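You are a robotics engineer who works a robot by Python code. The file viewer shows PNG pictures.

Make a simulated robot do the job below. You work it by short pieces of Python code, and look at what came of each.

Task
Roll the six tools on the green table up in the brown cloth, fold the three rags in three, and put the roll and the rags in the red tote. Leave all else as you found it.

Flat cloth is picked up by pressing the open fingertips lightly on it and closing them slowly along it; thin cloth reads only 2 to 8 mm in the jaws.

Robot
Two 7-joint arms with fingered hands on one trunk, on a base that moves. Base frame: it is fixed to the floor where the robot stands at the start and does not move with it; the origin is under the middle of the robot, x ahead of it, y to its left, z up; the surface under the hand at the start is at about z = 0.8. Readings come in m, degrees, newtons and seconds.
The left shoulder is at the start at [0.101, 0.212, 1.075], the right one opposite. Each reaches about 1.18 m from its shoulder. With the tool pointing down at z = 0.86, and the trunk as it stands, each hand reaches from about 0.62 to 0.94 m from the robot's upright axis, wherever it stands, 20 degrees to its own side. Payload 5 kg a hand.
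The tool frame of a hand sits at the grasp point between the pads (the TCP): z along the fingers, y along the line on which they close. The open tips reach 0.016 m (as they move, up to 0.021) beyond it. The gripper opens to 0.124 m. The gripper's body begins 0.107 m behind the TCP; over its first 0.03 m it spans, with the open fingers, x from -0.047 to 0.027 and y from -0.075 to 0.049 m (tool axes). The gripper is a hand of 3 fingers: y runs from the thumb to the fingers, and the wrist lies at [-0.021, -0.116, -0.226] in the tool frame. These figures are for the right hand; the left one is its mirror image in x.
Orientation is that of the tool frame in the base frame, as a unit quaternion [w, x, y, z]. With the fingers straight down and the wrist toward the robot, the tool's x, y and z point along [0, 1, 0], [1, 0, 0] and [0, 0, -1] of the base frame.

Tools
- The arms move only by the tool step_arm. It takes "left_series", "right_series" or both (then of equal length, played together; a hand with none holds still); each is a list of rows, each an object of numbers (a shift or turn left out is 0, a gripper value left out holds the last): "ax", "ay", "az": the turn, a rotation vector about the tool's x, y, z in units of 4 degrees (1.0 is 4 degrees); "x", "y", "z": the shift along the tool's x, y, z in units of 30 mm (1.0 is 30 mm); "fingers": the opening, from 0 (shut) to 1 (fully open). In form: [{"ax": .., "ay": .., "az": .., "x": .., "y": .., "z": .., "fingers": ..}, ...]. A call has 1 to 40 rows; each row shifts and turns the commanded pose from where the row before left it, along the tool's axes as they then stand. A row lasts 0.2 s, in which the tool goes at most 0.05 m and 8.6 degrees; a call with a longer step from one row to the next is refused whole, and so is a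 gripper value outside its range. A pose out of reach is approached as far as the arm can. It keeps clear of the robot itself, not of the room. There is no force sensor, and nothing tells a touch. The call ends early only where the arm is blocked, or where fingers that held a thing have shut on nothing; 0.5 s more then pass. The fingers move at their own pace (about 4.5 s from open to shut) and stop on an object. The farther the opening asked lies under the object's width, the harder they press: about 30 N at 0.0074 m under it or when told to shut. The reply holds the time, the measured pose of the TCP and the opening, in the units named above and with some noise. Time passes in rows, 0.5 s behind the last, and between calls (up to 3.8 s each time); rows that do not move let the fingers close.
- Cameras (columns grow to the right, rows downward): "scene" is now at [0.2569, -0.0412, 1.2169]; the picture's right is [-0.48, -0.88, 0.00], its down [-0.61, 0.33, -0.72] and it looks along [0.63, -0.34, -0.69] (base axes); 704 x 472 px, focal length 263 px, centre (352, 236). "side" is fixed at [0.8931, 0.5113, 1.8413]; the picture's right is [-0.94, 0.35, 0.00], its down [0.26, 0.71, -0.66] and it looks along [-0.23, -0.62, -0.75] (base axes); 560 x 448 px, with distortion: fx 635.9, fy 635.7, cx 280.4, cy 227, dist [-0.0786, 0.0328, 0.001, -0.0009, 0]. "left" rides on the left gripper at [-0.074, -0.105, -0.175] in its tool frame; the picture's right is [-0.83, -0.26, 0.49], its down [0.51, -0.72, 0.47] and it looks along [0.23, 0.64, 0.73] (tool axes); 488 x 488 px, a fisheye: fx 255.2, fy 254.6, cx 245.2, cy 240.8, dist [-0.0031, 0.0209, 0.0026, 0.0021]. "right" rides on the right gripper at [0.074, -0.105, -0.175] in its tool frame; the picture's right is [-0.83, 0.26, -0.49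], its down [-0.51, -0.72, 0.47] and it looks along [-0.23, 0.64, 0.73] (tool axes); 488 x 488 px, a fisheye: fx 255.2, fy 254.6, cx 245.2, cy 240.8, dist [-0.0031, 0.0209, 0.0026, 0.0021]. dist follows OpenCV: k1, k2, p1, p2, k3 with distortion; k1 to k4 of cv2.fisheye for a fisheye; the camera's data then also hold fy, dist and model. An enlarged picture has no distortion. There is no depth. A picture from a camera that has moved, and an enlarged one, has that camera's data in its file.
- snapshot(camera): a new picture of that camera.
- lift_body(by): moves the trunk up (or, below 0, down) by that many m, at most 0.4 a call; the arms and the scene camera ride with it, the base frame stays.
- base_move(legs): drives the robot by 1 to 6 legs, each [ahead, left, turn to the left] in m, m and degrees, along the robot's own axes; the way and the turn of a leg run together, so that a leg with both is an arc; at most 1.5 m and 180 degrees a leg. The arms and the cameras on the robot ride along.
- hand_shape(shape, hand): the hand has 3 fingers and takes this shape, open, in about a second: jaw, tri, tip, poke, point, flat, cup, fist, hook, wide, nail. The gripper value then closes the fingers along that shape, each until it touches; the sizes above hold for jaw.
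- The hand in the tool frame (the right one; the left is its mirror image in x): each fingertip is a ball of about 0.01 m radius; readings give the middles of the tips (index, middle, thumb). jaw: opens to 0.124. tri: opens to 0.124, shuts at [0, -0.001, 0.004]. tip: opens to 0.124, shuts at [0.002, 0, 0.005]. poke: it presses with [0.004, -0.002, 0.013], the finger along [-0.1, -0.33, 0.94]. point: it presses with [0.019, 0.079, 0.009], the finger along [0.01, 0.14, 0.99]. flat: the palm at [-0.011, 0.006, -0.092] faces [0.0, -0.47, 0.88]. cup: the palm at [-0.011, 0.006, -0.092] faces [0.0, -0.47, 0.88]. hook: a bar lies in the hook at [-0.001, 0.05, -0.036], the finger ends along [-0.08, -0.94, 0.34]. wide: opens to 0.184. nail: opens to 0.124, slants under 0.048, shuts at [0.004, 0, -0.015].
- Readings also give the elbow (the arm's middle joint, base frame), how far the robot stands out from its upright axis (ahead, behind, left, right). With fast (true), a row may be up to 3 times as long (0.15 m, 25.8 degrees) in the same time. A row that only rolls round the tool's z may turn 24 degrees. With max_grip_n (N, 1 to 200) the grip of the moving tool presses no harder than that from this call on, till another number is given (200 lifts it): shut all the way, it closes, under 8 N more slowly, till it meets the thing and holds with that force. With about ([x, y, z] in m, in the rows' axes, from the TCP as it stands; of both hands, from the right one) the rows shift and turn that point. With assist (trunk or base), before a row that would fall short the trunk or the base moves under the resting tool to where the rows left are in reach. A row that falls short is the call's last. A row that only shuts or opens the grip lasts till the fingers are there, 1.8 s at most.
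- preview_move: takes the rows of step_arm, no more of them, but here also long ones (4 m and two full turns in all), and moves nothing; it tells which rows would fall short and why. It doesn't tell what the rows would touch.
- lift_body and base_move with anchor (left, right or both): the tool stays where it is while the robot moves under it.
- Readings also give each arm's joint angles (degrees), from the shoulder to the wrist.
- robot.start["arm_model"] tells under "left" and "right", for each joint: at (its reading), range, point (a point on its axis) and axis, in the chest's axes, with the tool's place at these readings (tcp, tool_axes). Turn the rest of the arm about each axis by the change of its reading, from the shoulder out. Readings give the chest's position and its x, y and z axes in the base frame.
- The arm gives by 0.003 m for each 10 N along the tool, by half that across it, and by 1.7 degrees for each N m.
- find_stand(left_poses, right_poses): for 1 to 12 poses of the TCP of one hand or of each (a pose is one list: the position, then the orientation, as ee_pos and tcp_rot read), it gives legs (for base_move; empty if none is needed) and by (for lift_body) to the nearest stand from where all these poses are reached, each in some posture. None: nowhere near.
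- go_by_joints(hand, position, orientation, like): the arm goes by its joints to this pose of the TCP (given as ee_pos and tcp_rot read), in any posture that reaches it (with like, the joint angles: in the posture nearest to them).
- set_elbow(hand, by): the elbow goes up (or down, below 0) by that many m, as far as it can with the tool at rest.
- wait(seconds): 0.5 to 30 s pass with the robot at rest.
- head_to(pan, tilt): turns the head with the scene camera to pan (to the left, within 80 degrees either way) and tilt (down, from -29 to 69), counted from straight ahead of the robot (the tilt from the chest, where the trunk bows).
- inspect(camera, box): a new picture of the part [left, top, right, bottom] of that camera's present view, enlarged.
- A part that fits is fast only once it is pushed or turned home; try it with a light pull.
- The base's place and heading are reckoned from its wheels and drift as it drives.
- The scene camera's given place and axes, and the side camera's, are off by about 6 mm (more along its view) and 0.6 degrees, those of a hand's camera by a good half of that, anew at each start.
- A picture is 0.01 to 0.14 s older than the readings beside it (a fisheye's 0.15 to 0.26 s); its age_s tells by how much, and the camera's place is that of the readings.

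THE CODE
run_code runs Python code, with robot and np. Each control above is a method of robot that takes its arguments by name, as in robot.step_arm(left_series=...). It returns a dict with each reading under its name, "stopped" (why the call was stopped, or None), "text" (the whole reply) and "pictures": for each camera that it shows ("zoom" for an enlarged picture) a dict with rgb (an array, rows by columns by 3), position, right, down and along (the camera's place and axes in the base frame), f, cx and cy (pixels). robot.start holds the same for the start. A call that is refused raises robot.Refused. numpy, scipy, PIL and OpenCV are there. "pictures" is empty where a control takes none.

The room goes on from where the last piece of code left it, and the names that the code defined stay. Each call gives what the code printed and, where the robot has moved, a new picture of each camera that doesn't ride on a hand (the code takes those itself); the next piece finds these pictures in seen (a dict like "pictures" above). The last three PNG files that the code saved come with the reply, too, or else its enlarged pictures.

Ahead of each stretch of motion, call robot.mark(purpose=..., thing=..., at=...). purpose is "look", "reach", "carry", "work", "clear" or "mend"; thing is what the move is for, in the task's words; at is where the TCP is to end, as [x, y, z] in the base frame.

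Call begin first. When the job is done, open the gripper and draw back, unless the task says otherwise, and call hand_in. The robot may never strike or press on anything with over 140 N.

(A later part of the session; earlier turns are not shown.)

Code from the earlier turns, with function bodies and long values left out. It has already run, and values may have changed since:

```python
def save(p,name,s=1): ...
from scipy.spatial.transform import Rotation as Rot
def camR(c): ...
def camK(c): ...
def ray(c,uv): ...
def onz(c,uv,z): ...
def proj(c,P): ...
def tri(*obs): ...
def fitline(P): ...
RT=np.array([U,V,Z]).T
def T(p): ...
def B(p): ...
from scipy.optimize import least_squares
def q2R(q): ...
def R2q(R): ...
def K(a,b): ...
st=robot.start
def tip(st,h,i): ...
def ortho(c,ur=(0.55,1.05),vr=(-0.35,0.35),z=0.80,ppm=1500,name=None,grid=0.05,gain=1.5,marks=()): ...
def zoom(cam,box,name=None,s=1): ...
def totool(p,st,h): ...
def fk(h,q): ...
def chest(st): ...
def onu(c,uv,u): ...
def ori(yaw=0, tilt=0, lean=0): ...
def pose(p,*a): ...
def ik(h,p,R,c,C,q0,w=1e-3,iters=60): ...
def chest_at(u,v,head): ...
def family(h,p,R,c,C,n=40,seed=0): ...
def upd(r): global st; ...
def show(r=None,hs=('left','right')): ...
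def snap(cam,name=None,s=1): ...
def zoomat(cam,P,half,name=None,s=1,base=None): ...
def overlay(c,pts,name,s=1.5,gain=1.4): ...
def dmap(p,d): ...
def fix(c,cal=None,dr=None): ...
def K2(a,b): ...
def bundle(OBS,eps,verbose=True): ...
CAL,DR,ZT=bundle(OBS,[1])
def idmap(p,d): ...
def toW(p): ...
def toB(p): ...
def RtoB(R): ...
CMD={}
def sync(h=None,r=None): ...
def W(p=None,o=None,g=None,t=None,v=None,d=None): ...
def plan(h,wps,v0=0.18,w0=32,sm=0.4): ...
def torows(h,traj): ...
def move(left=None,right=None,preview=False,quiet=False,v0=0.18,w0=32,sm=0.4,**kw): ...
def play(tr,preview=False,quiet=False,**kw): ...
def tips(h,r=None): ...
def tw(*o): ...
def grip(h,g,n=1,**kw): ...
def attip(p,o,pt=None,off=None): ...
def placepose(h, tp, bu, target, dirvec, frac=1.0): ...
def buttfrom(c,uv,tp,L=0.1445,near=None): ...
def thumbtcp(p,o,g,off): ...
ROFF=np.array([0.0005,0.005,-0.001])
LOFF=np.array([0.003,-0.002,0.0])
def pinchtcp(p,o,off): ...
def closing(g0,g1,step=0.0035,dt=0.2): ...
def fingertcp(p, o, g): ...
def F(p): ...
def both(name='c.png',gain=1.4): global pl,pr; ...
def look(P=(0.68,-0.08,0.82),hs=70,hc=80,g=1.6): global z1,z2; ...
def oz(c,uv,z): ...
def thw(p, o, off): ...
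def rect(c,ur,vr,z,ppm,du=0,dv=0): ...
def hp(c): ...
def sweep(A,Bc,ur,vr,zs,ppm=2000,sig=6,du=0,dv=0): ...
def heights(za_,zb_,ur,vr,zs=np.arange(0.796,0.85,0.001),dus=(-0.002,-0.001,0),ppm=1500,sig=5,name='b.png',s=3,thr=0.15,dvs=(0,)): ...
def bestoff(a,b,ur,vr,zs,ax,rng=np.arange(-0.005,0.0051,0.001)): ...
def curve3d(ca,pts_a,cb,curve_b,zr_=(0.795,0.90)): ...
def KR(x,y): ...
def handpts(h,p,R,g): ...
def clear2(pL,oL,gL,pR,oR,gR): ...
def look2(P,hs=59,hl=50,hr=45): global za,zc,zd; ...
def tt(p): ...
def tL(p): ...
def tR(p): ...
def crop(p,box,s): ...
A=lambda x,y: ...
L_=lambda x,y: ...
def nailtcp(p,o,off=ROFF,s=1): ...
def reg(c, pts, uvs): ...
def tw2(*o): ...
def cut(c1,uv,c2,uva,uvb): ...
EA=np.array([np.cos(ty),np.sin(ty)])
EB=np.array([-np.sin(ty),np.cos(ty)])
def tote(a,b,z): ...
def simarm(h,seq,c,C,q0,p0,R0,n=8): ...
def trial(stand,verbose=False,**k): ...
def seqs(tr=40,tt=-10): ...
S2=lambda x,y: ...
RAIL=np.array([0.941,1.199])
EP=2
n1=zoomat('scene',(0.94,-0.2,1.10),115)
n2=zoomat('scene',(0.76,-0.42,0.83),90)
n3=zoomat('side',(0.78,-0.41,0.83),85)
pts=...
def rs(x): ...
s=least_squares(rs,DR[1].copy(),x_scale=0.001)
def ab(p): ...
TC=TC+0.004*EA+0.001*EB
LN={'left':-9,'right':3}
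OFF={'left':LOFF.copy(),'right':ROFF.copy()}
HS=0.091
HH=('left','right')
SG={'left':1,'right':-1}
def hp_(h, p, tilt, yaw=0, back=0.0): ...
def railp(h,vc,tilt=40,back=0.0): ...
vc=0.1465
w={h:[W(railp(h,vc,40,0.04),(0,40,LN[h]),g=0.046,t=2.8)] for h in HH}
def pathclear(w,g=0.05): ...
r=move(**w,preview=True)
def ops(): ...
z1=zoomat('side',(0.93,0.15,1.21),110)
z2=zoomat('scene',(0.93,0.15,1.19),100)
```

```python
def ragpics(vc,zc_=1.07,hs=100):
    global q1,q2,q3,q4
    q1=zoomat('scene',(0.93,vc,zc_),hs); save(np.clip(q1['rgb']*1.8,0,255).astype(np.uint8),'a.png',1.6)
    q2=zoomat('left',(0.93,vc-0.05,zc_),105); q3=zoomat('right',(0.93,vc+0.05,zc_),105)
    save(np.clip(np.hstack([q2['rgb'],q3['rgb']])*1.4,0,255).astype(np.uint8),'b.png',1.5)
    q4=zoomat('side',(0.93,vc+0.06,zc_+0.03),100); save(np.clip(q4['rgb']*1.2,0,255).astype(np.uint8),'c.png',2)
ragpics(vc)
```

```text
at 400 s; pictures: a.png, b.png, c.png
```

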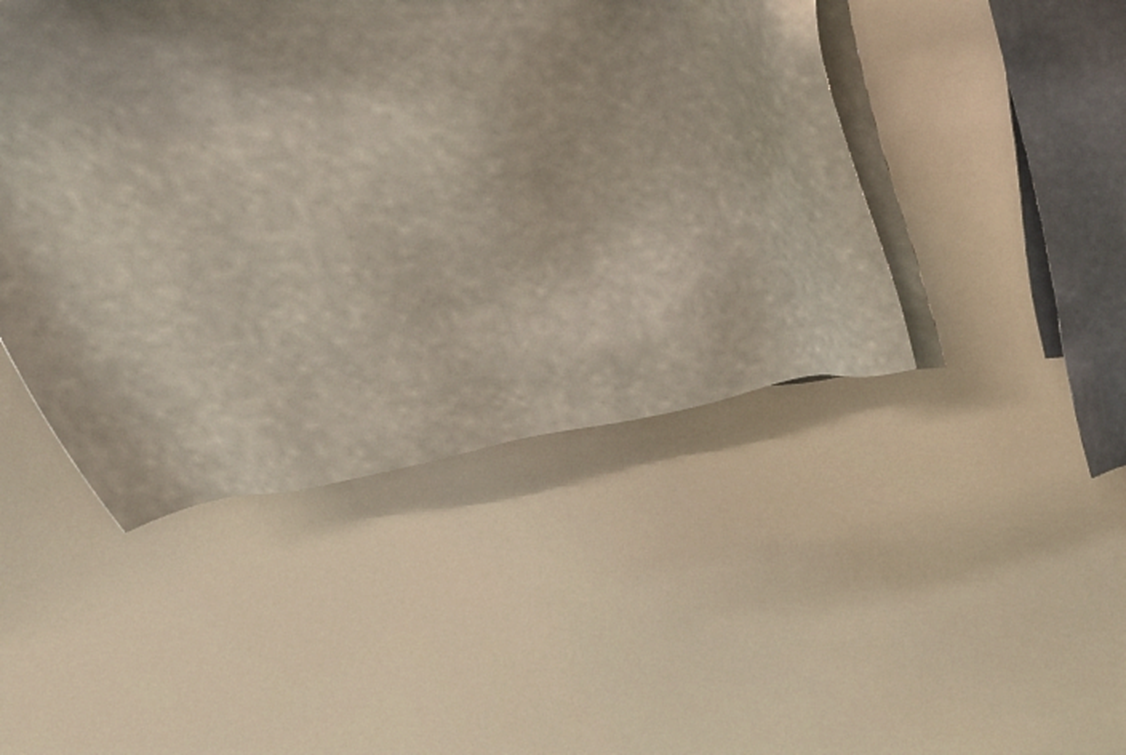

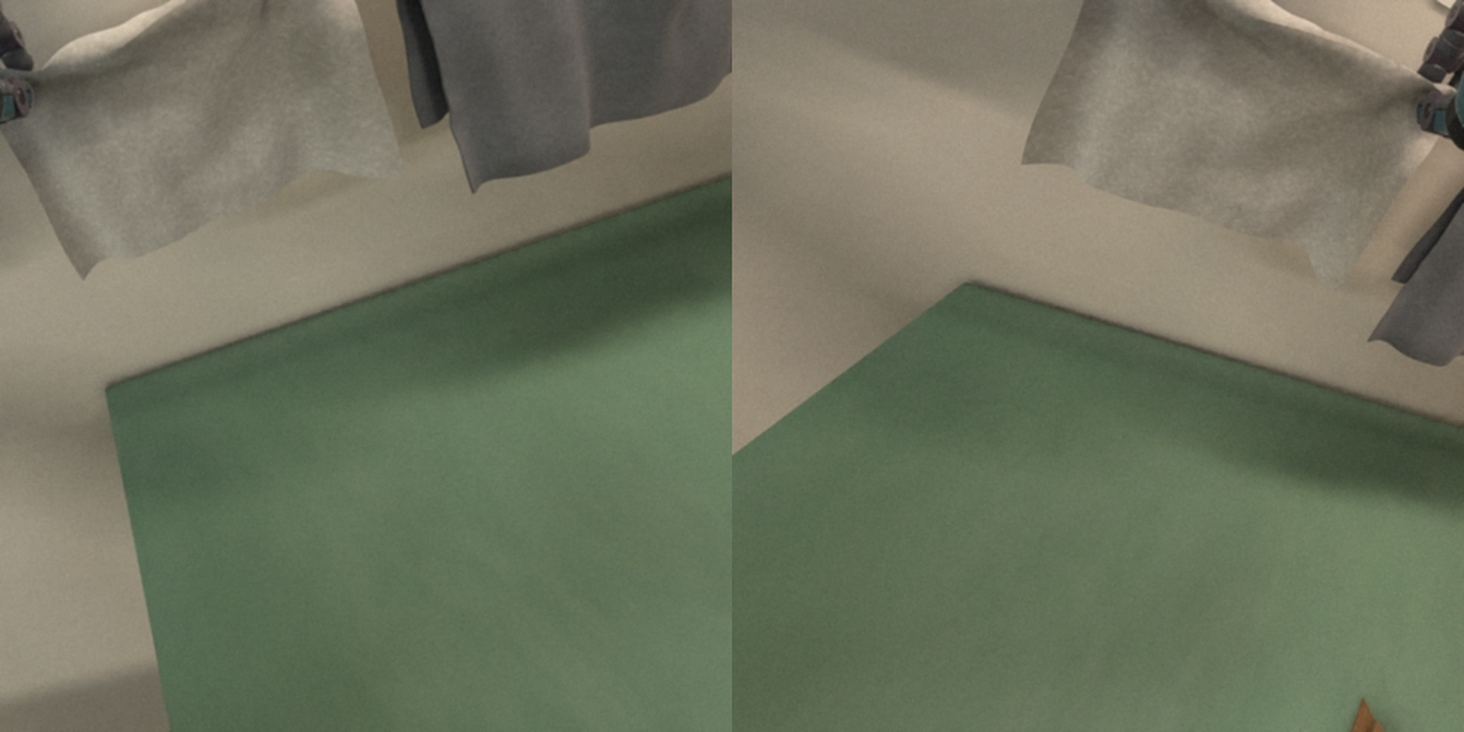

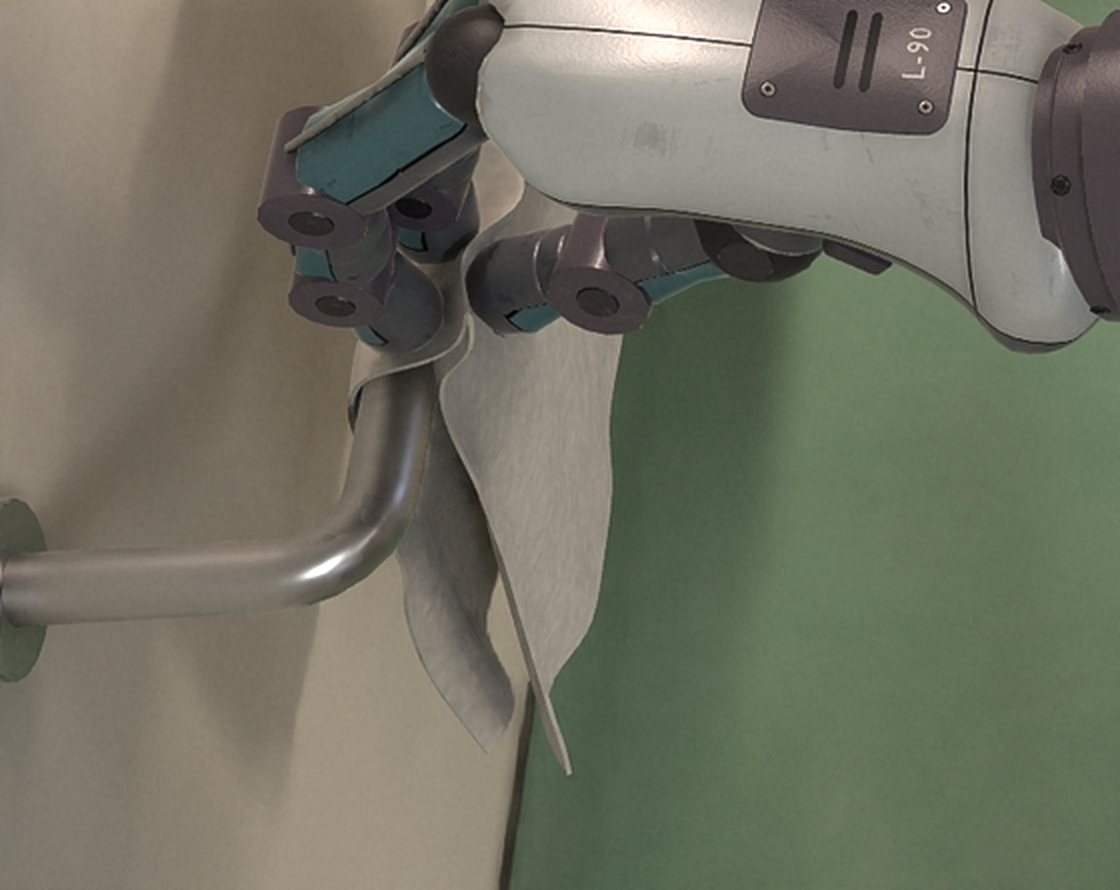

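```python
def onv(c,uv,v):
    c=fix(c); d=T(ray(c,uv)); o=T(c['position']); return (o+d*(v-o[1])/d[1]).round(4)
print('front L',tw((q1,A(126,531)),(q4,S2(571,774))),tw((q1,A(126,531)),(q2,L_(84,279)),(q3,KR(1022,164))))
print('front R',tw((q1,A(916,368)),(q2,L_(398,177))))
print('back R',[onu(fix(q1),A(944,367),u).round(4) for u in(0.95,0.96,0.97)])
print('back L',[onv(q4,S2(487,751),v) for v in(0.26,0.264,0.268)])
print({h:(tips(h)+OFF[h]).round(4) for h in HH})
```

```text
front L (array([0.9338, 0.269 , 1.0426]), array([0.001, 0.001])) (array([0.9358, 0.2666, 1.0419]), array([0.0023, 0.0005, 0.0021]))
front R (array([0.9114, 0.0454, 1.0614]), array([0.0012, 0.0012]))
back R [array([0.95  , 0.0314, 1.0496]), array([0.96  , 0.0303, 1.0466]), array([0.97  , 0.0293, 1.0437])]
back L [array([0.957 , 0.26  , 1.0394]), array([0.9549, 0.264 , 1.046 ]), array([0.9529, 0.268 , 1.0526])]
{'left': array([[0.9306, 0.2315, 1.2232],
       [0.9353, 0.2546, 1.2222],
       [0.915 , 0.2418, 1.2116]]), 'right': array([[0.9324, 0.0633, 1.226 ],
       [0.9339, 0.0399, 1.225 ],
       [0.9144, 0.0543, 1.2124]])}
at 400 s; pictures: none, as the robot has not moved
```

```python
def spanlen(P,tilt,rb=0.012,rr=0.011):
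    # cloth length from the pinch (u,z), under the fingertip ball, to the top of the rail
    t=np.radians(tilt); y=np.array([np.cos(t),np.sin(t)]); Cf=np.array(P)+rb*y; d=RAIL-Cf; D=np.linalg.norm(d)
    a=np.arctan2(d[1],d[0])+np.arcsin(min(1,(rb+rr)/D)); s=np.sqrt(max(D*D-(rb+rr)**2,0))
    return rb*(a-(t-np.pi/2))+s+rr*a
def pinchpos(h):
    R=RT.T@CMD[h][1]; return toW(CMD[h][0])+OFF[h]+R@np.array([0,0,0.004])
P0=pinchpos('left'); l0=spanlen(P0[[0,2]],40); print(P0,l0)
from scipy.optimize import brentq
def pulltarget(L,tilt=42,ang=42):
    dv=-np.array([np.cos(np.radians(ang)),np.sin(np.radians(ang))]); r=brentq(lambda r:spanlen(RAIL+r*dv,tilt)-L,0.036,0.12); return RAIL+r*dv
Pt=pulltarget(l0+0.049); print(Pt,Pt-RAIL)
robot.mark(purpose="work",thing="the beige rag",at=F((Pt[0],vc+HS,Pt[1])))
move(**{h:[W(hp_(h,(RAIL[0]-0.04,vc+SG[h]*HS,RAIL[1]+0.004),41),(0,41,LN[h]),v=0.05),W(hp_(h,(Pt[0],vc+SG[h]*HS,Pt[1]),42),(0,42,LN[h]),v=0.05)] for h in HH}); print(ops())
ragpics(vc)
```

```text
[0.9245 0.2416 1.2187] 0.01868486946284339
[0.9082 1.1695] [-0.0328 -0.0295]
left err mm [-0.9 -0.9 -0.1] deg [0.  0.1 0.3]
right err mm [-0.4  0.3  0.3] deg [-0.3 -0.   0.2]
left tcp [0.902  0.2388 1.1723] y [ 0.74 -0.    0.67] z [ 0.66 -0.15 -0.73] open 0.008 q [138.0, 65.0, -77.3, 125.5, 32.8, -77.1, 77.8] elbow [0.569 0.707 1.129]
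right tcp [0.9048 0.0502 1.1738] y [ 0.74 -0.    0.67] z [ 0.67  0.05 -0.74] open 0.0088 q [130.5, 27.9, -71.2, 107.9, 30.2, -68.4, 67.3] elbow [ 0.459 -0.344  1.116]
t 401.9 base [0.1217, 0.1733, -34.0] chest [0.192, 0.1281, 1.0873] []
{'left': 0.008, 'right': 0.0088}
at 404 s; pictures: scene, side, a.png, b.png, c.png
```

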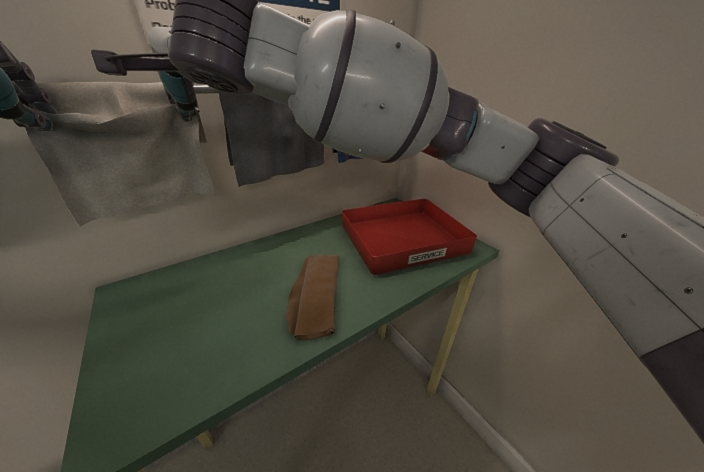

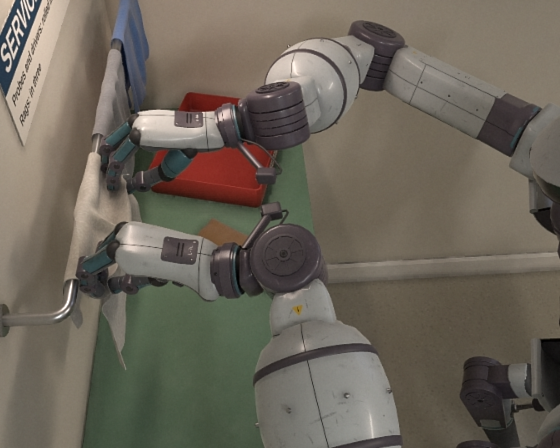

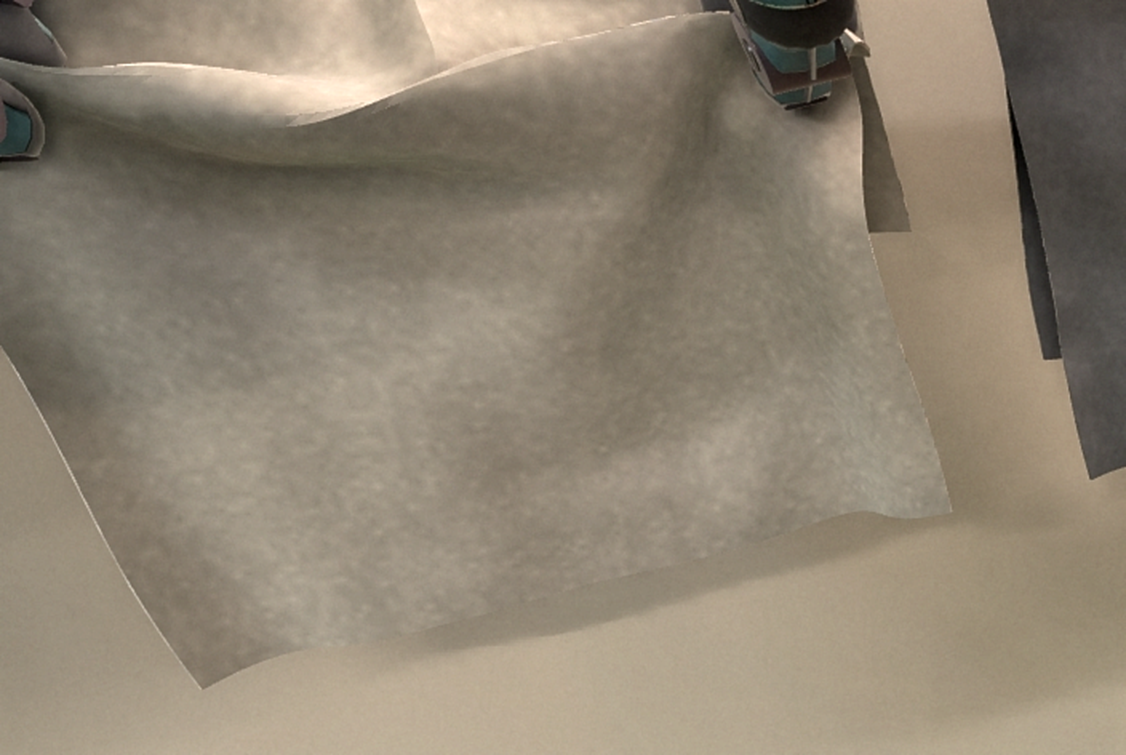

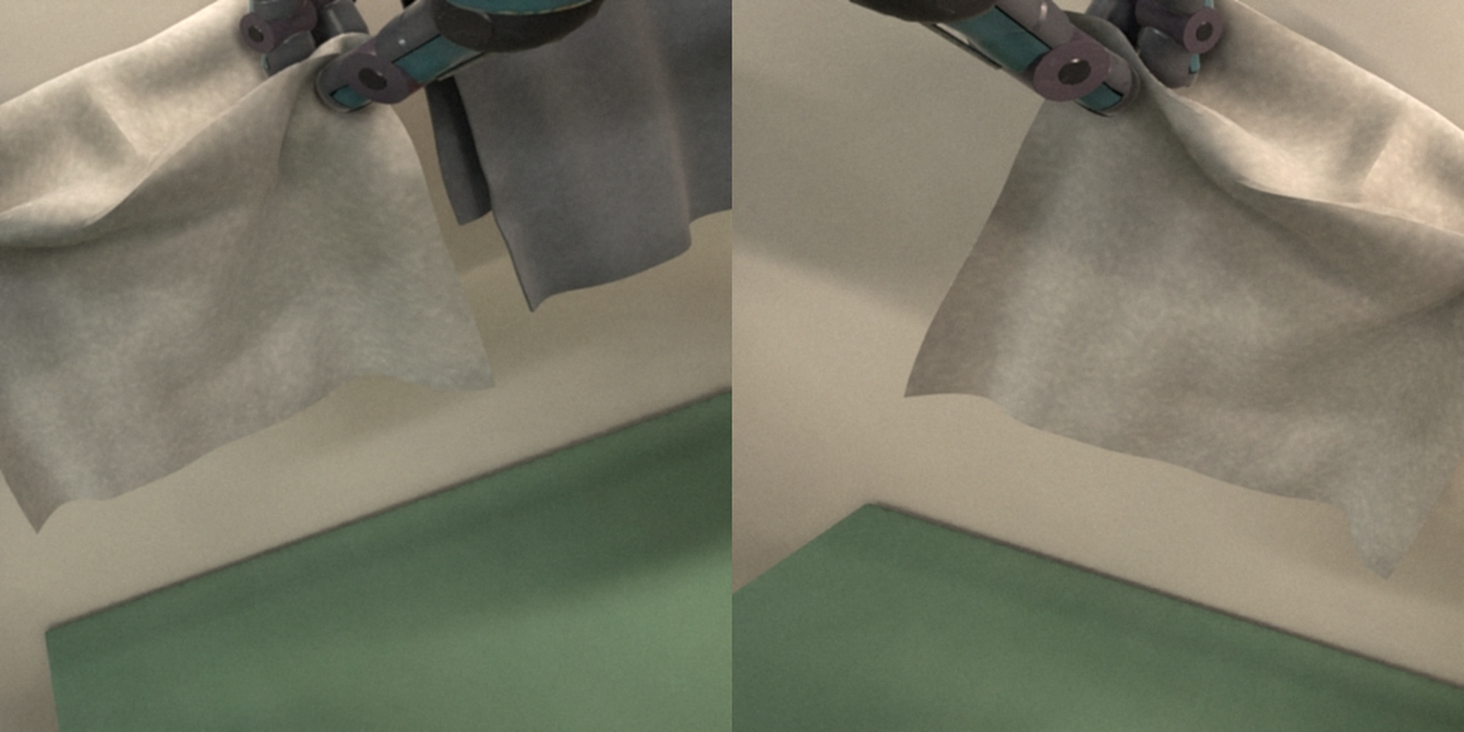

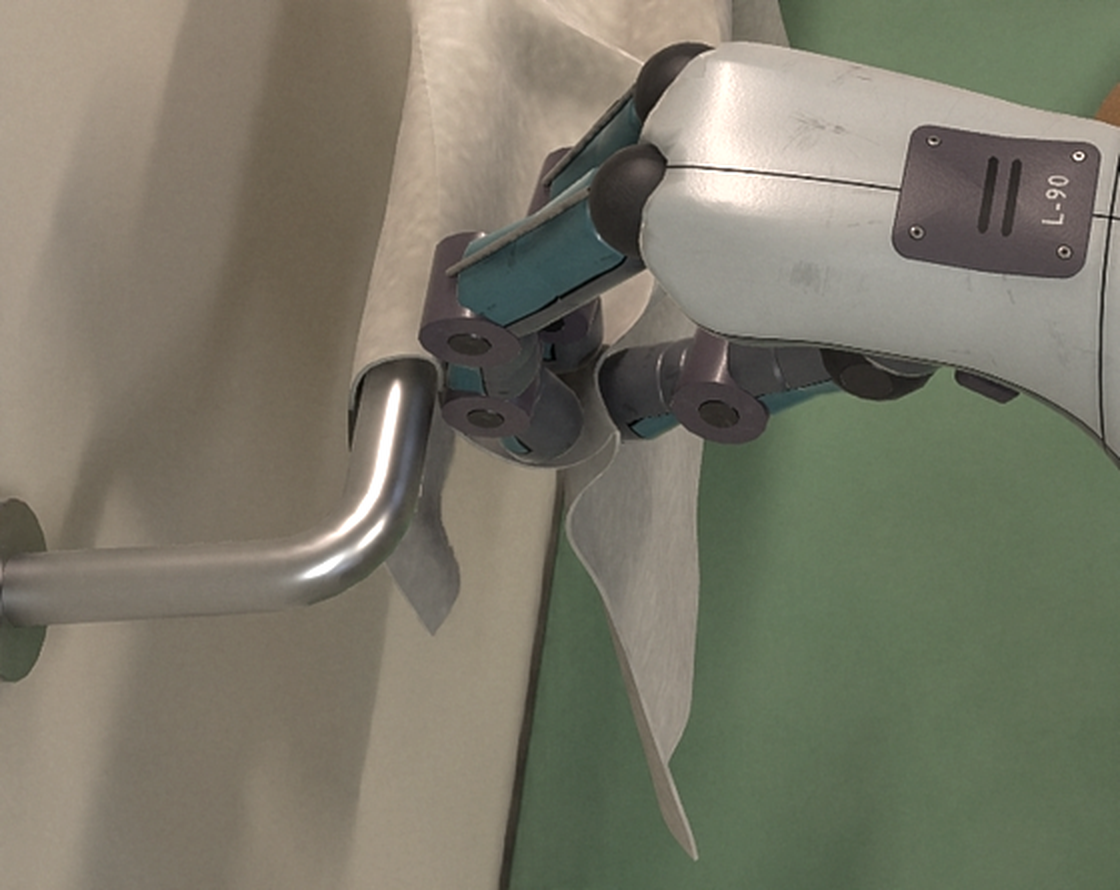

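```python
print('back R',[onu(fix(q1),A(910,232),u).round(4) for u in(0.95,0.96,0.97)])
print('back L',[onv(q4,S2(434,634),v) for v in(0.26,0.264,0.268)])
print('front L',tw((q1,A(203,688)),(q4,S2(696,858))),'front R',tw((q1,A(952,512)),(q2,L_(494,386)),(q3,KR(1387,578))))
```

```text
back R [array([0.95  , 0.0296, 1.1007]), array([0.96  , 0.0285, 1.0986]), array([0.97  , 0.0275, 1.0965])]
back L [array([0.9572, 0.26  , 1.0961]), array([0.9552, 0.264 , 1.1023]), array([0.9531, 0.268 , 1.1084])]
front L (array([0.911 , 0.2676, 0.9963]), array([0.0028, 0.0028])) front R (array([0.8911, 0.0455, 1.0151]), array([0.0019, 0.0004, 0.0023]))
at 404 s; pictures: none, as the robot has not moved
```

```python
def regrasp_way(h,vc,Pt,wait):
    v=vc+SG[h]*HS
    return [W(t=wait)]*(1 if wait else 0)+[W(g=0.02,t=0.9),W(hp_(h,(Pt[0]-0.024,v,Pt[1]+0.012),41),g=0.046,t=0.8),W(hp_(h,(0.888,v,1.222),35),(0,35,LN[h]),t=0.6),W(railp(h,vc,30,0.036),(0,30,LN[h]),t=0.6)]
robot.mark(purpose="reach",thing="the beige rag",at=F(railp('left',vc,30)))
move(left=regrasp_way('left',vc,Pt,0),right=regrasp_way('right',vc,Pt,0.4))
ragpics(vc,1.06,110)
```

```text
left err mm [ 1.2 -0.5 -1.1] deg [-0.1 -0.1  0.4]
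right err mm [ 0.2  0.  -0.8] deg [-0.1  0.2  0.1]
left tcp [0.9197 0.2448 1.2321] y [ 0.86 -0.01  0.5 ] z [ 0.5  -0.16 -0.85] open 0.0458 q [144.9, 60.0, -73.9, 113.0, 52.0, -81.6, 67.0] elbow [0.587 0.679 1.166]
right tcp [0.9209 0.048  1.2338] y [ 0.86 -0.    0.5 ] z [ 0.5   0.06 -0.86] open 0.0473 q [138.8, 23.2, -68.9, 94.6, 50.4, -72.3, 56.0] elbow [ 0.474 -0.31   1.18 ]
t 409.5 base [0.1217, 0.1733, -34.0] chest [0.1933, 0.1276, 1.0849] []
at 410 s; pictures: scene, side, a.png, b.png, c.png
```

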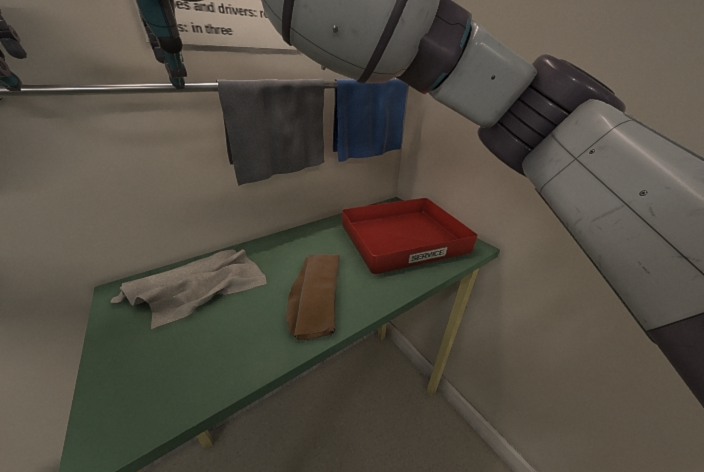

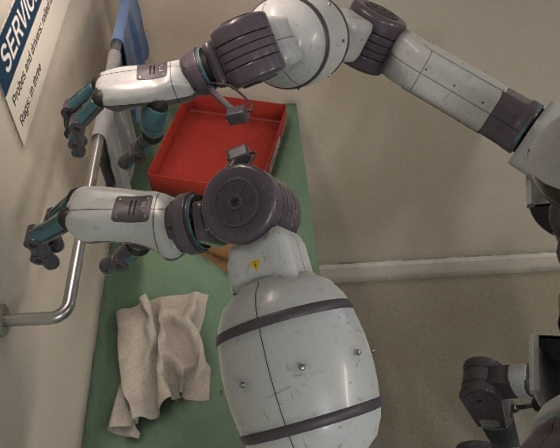

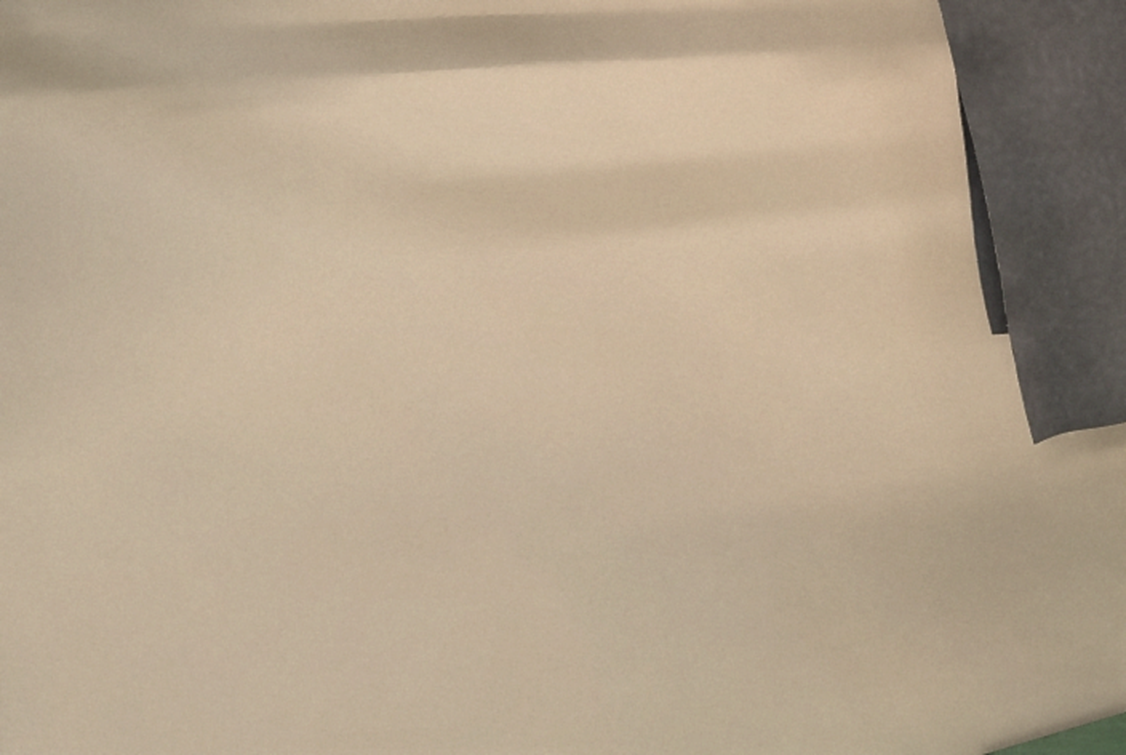

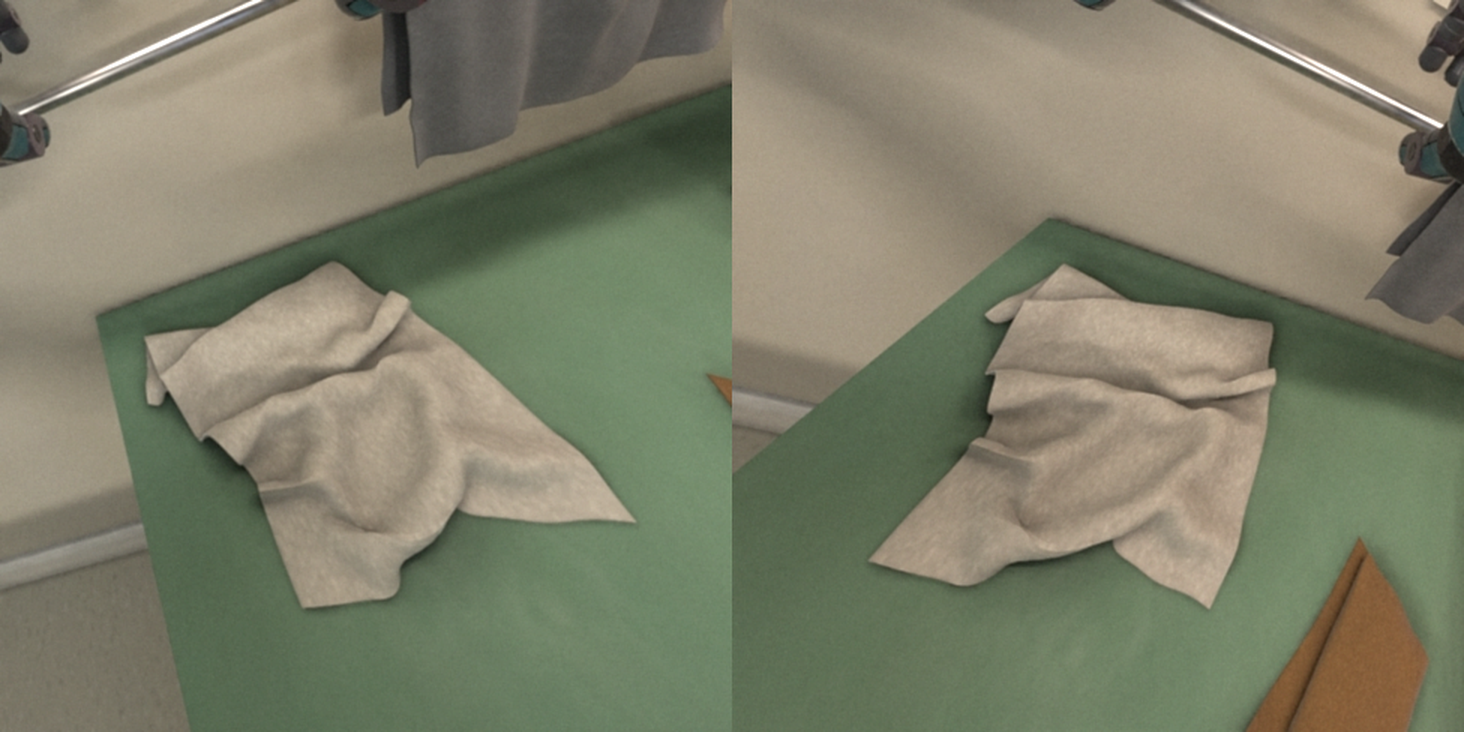

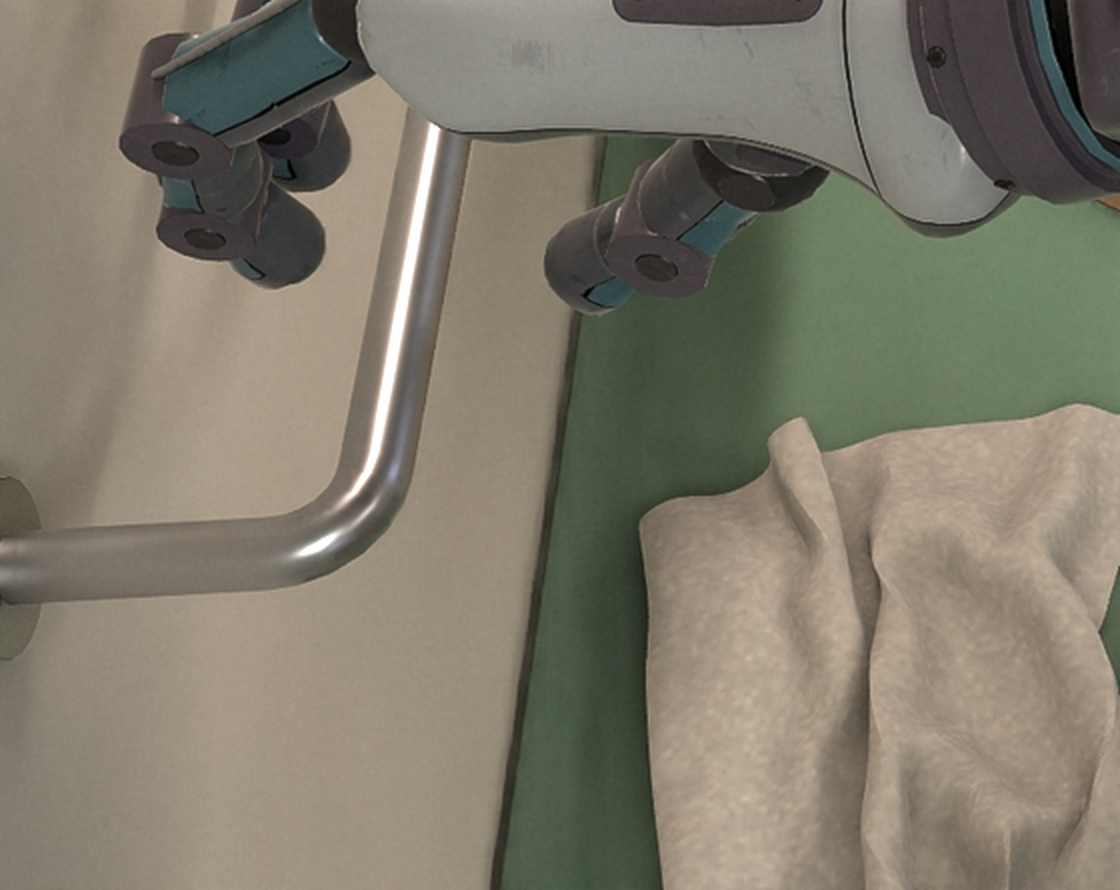

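```python
Pc=(0.885,0.15,0.81)
q4=zoomat('side',Pc,105); q1=zoomat('scene',Pc,95); q2=zoomat('left',Pc,75); q3=zoomat('right',Pc,75)
save(np.clip(q4['rgb']*1.4,0,255).astype(np.uint8),'a.png',2); save(np.clip(q1['rgb']*2.0,0,255).astype(np.uint8),'b.png',1.6)
ortho(q4,(0.76,1.02),(-0.02,0.33),z=0.806,ppm=3400,name='c.png',grid=0.02,gain=1.4)
```

```text
at 410 s; pictures: a.png, b.png, c.png
```

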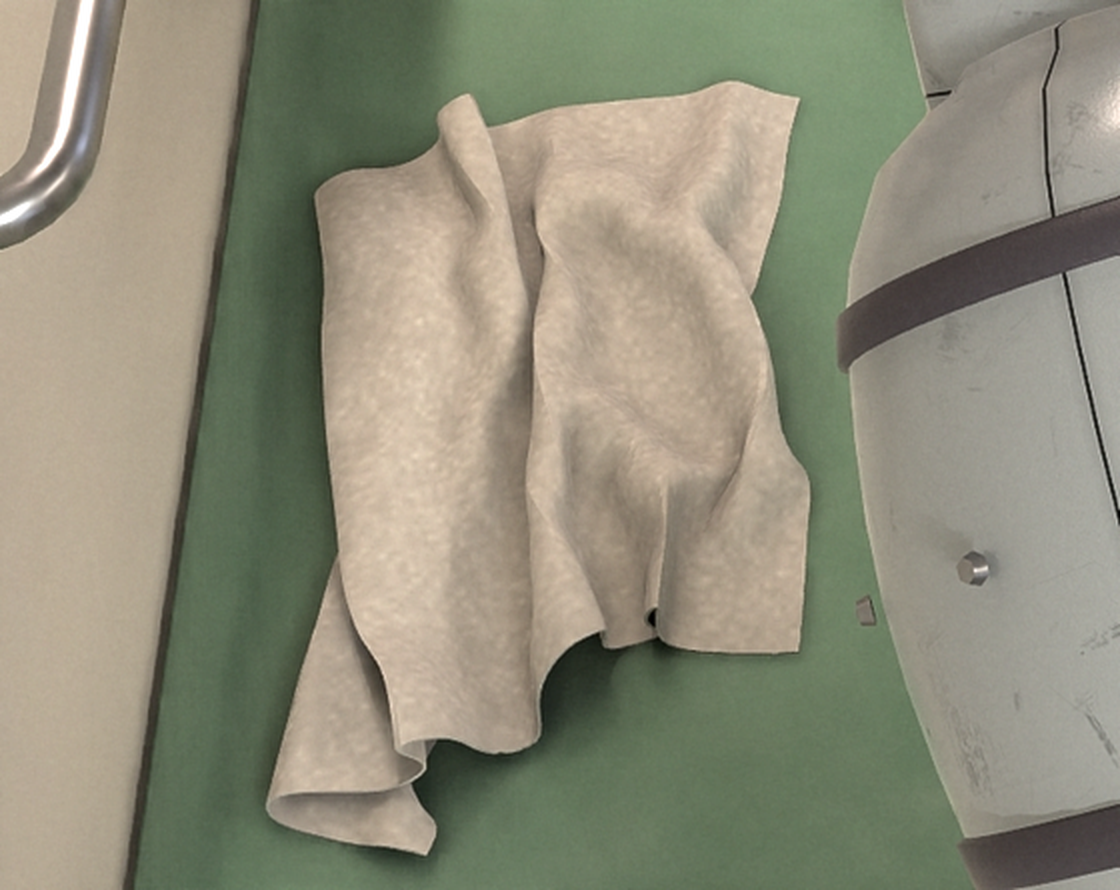

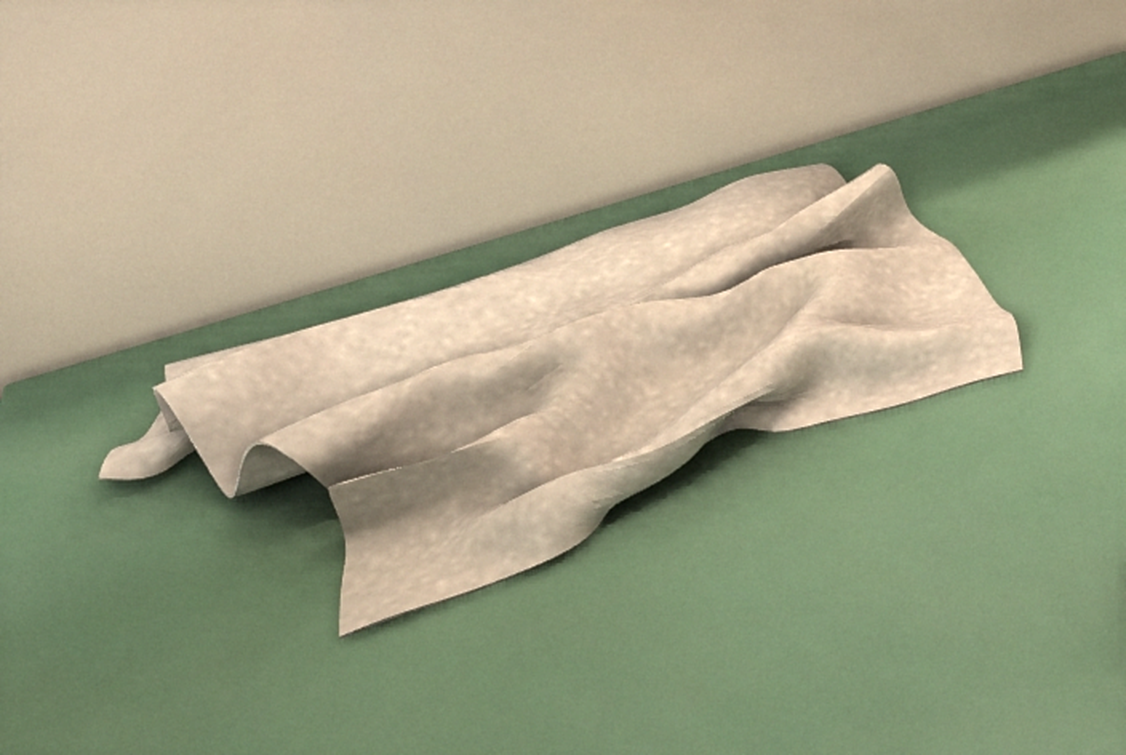

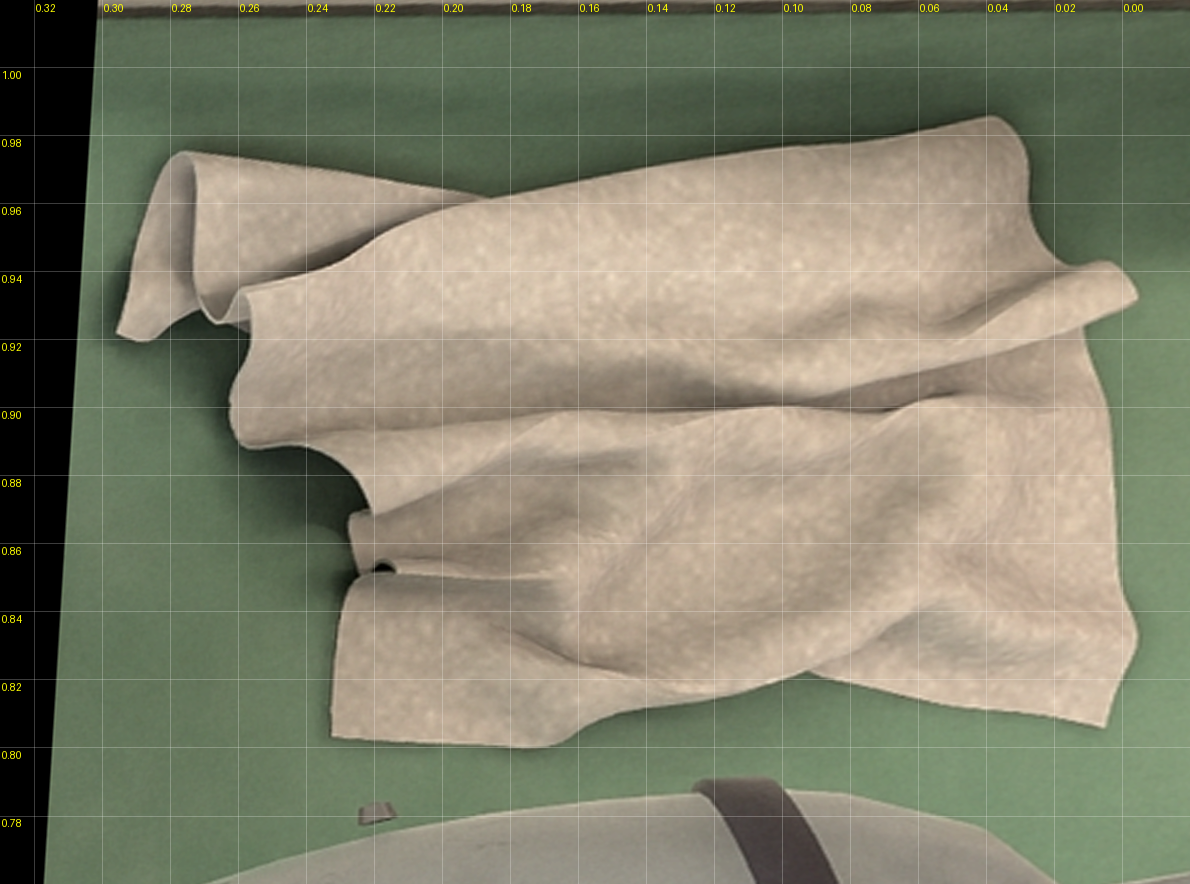

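```python
LE=[('P0',(800,652),(340,636)),('P1',(690,650),(346,545)),('P2',(652,608),(330,488)),('P5',(553,664),(260,444)),('P6',(530,745),(233,496)),('P7',(403,742),(156,387))]
RE=[('Q0',(799,99),(1022,369)),('Q1',(735,82),(1015,318)),('Q2',(550,110),(950,243)),('Q3',(464,96),(884,165)),('Q4',(322,185),(828,165))]
for E in (LE,RE):
    prev=None; s_=0
    for nm,a,b in E:
        p,e=tw((q4,S2(*a)),(q1,A(*b))); s_+=0 if prev is None else np.linalg.norm(p-prev); prev=p; print(nm,p,e,round(s_,3))
save(np.clip(np.hstack([q2['rgb'],q3['rgb']])*1.6,0,255).astype(np.uint8),'b.png',1.7)
k1=zoomat('side',(0.87,0.235,0.815),47); save(np.clip(k1['rgb']*1.5,0,255).astype(np.uint8),'a.png',2)
k2=zoomat('scene',(0.87,0.235,0.815),40); save(np.clip(k2['rgb']*2.0,0,255).astype(np.uint8),'c.png',1.6)
```

```text
P0 [0.8037 0.2291 0.8004] [0.0012 0.0012] 0
P1 [0.8413 0.2263 0.8038] [0.0029 0.0029] 0.038
P2 [0.8506 0.2226 0.8241] [0.0006 0.0006] 0.061
P5 [0.8822 0.2416 0.8277] [0.0015 0.0015] 0.098
P6 [0.8921 0.258  0.803 ] [0.0013 0.0013] 0.129
P7 [0.927  0.2696 0.8345] [0.0009 0.0009] 0.177
Q0 [0.8067 0.0009 0.7999] [0.0006 0.0006] 0
Q1 [ 0.8309 -0.0051  0.8055] [0.0011 0.0011] 0.026
Q2 [0.9016 0.0008 0.8008] [0.0006 0.0006] 0.097
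Q3 [0.9279 0.0156 0.833 ] [0.0006 0.0006] 0.141
Q4 [0.984  0.0322 0.8052] [0.0014 0.0014] 0.206
at 410 s; pictures: b.png, a.png, c.png
```

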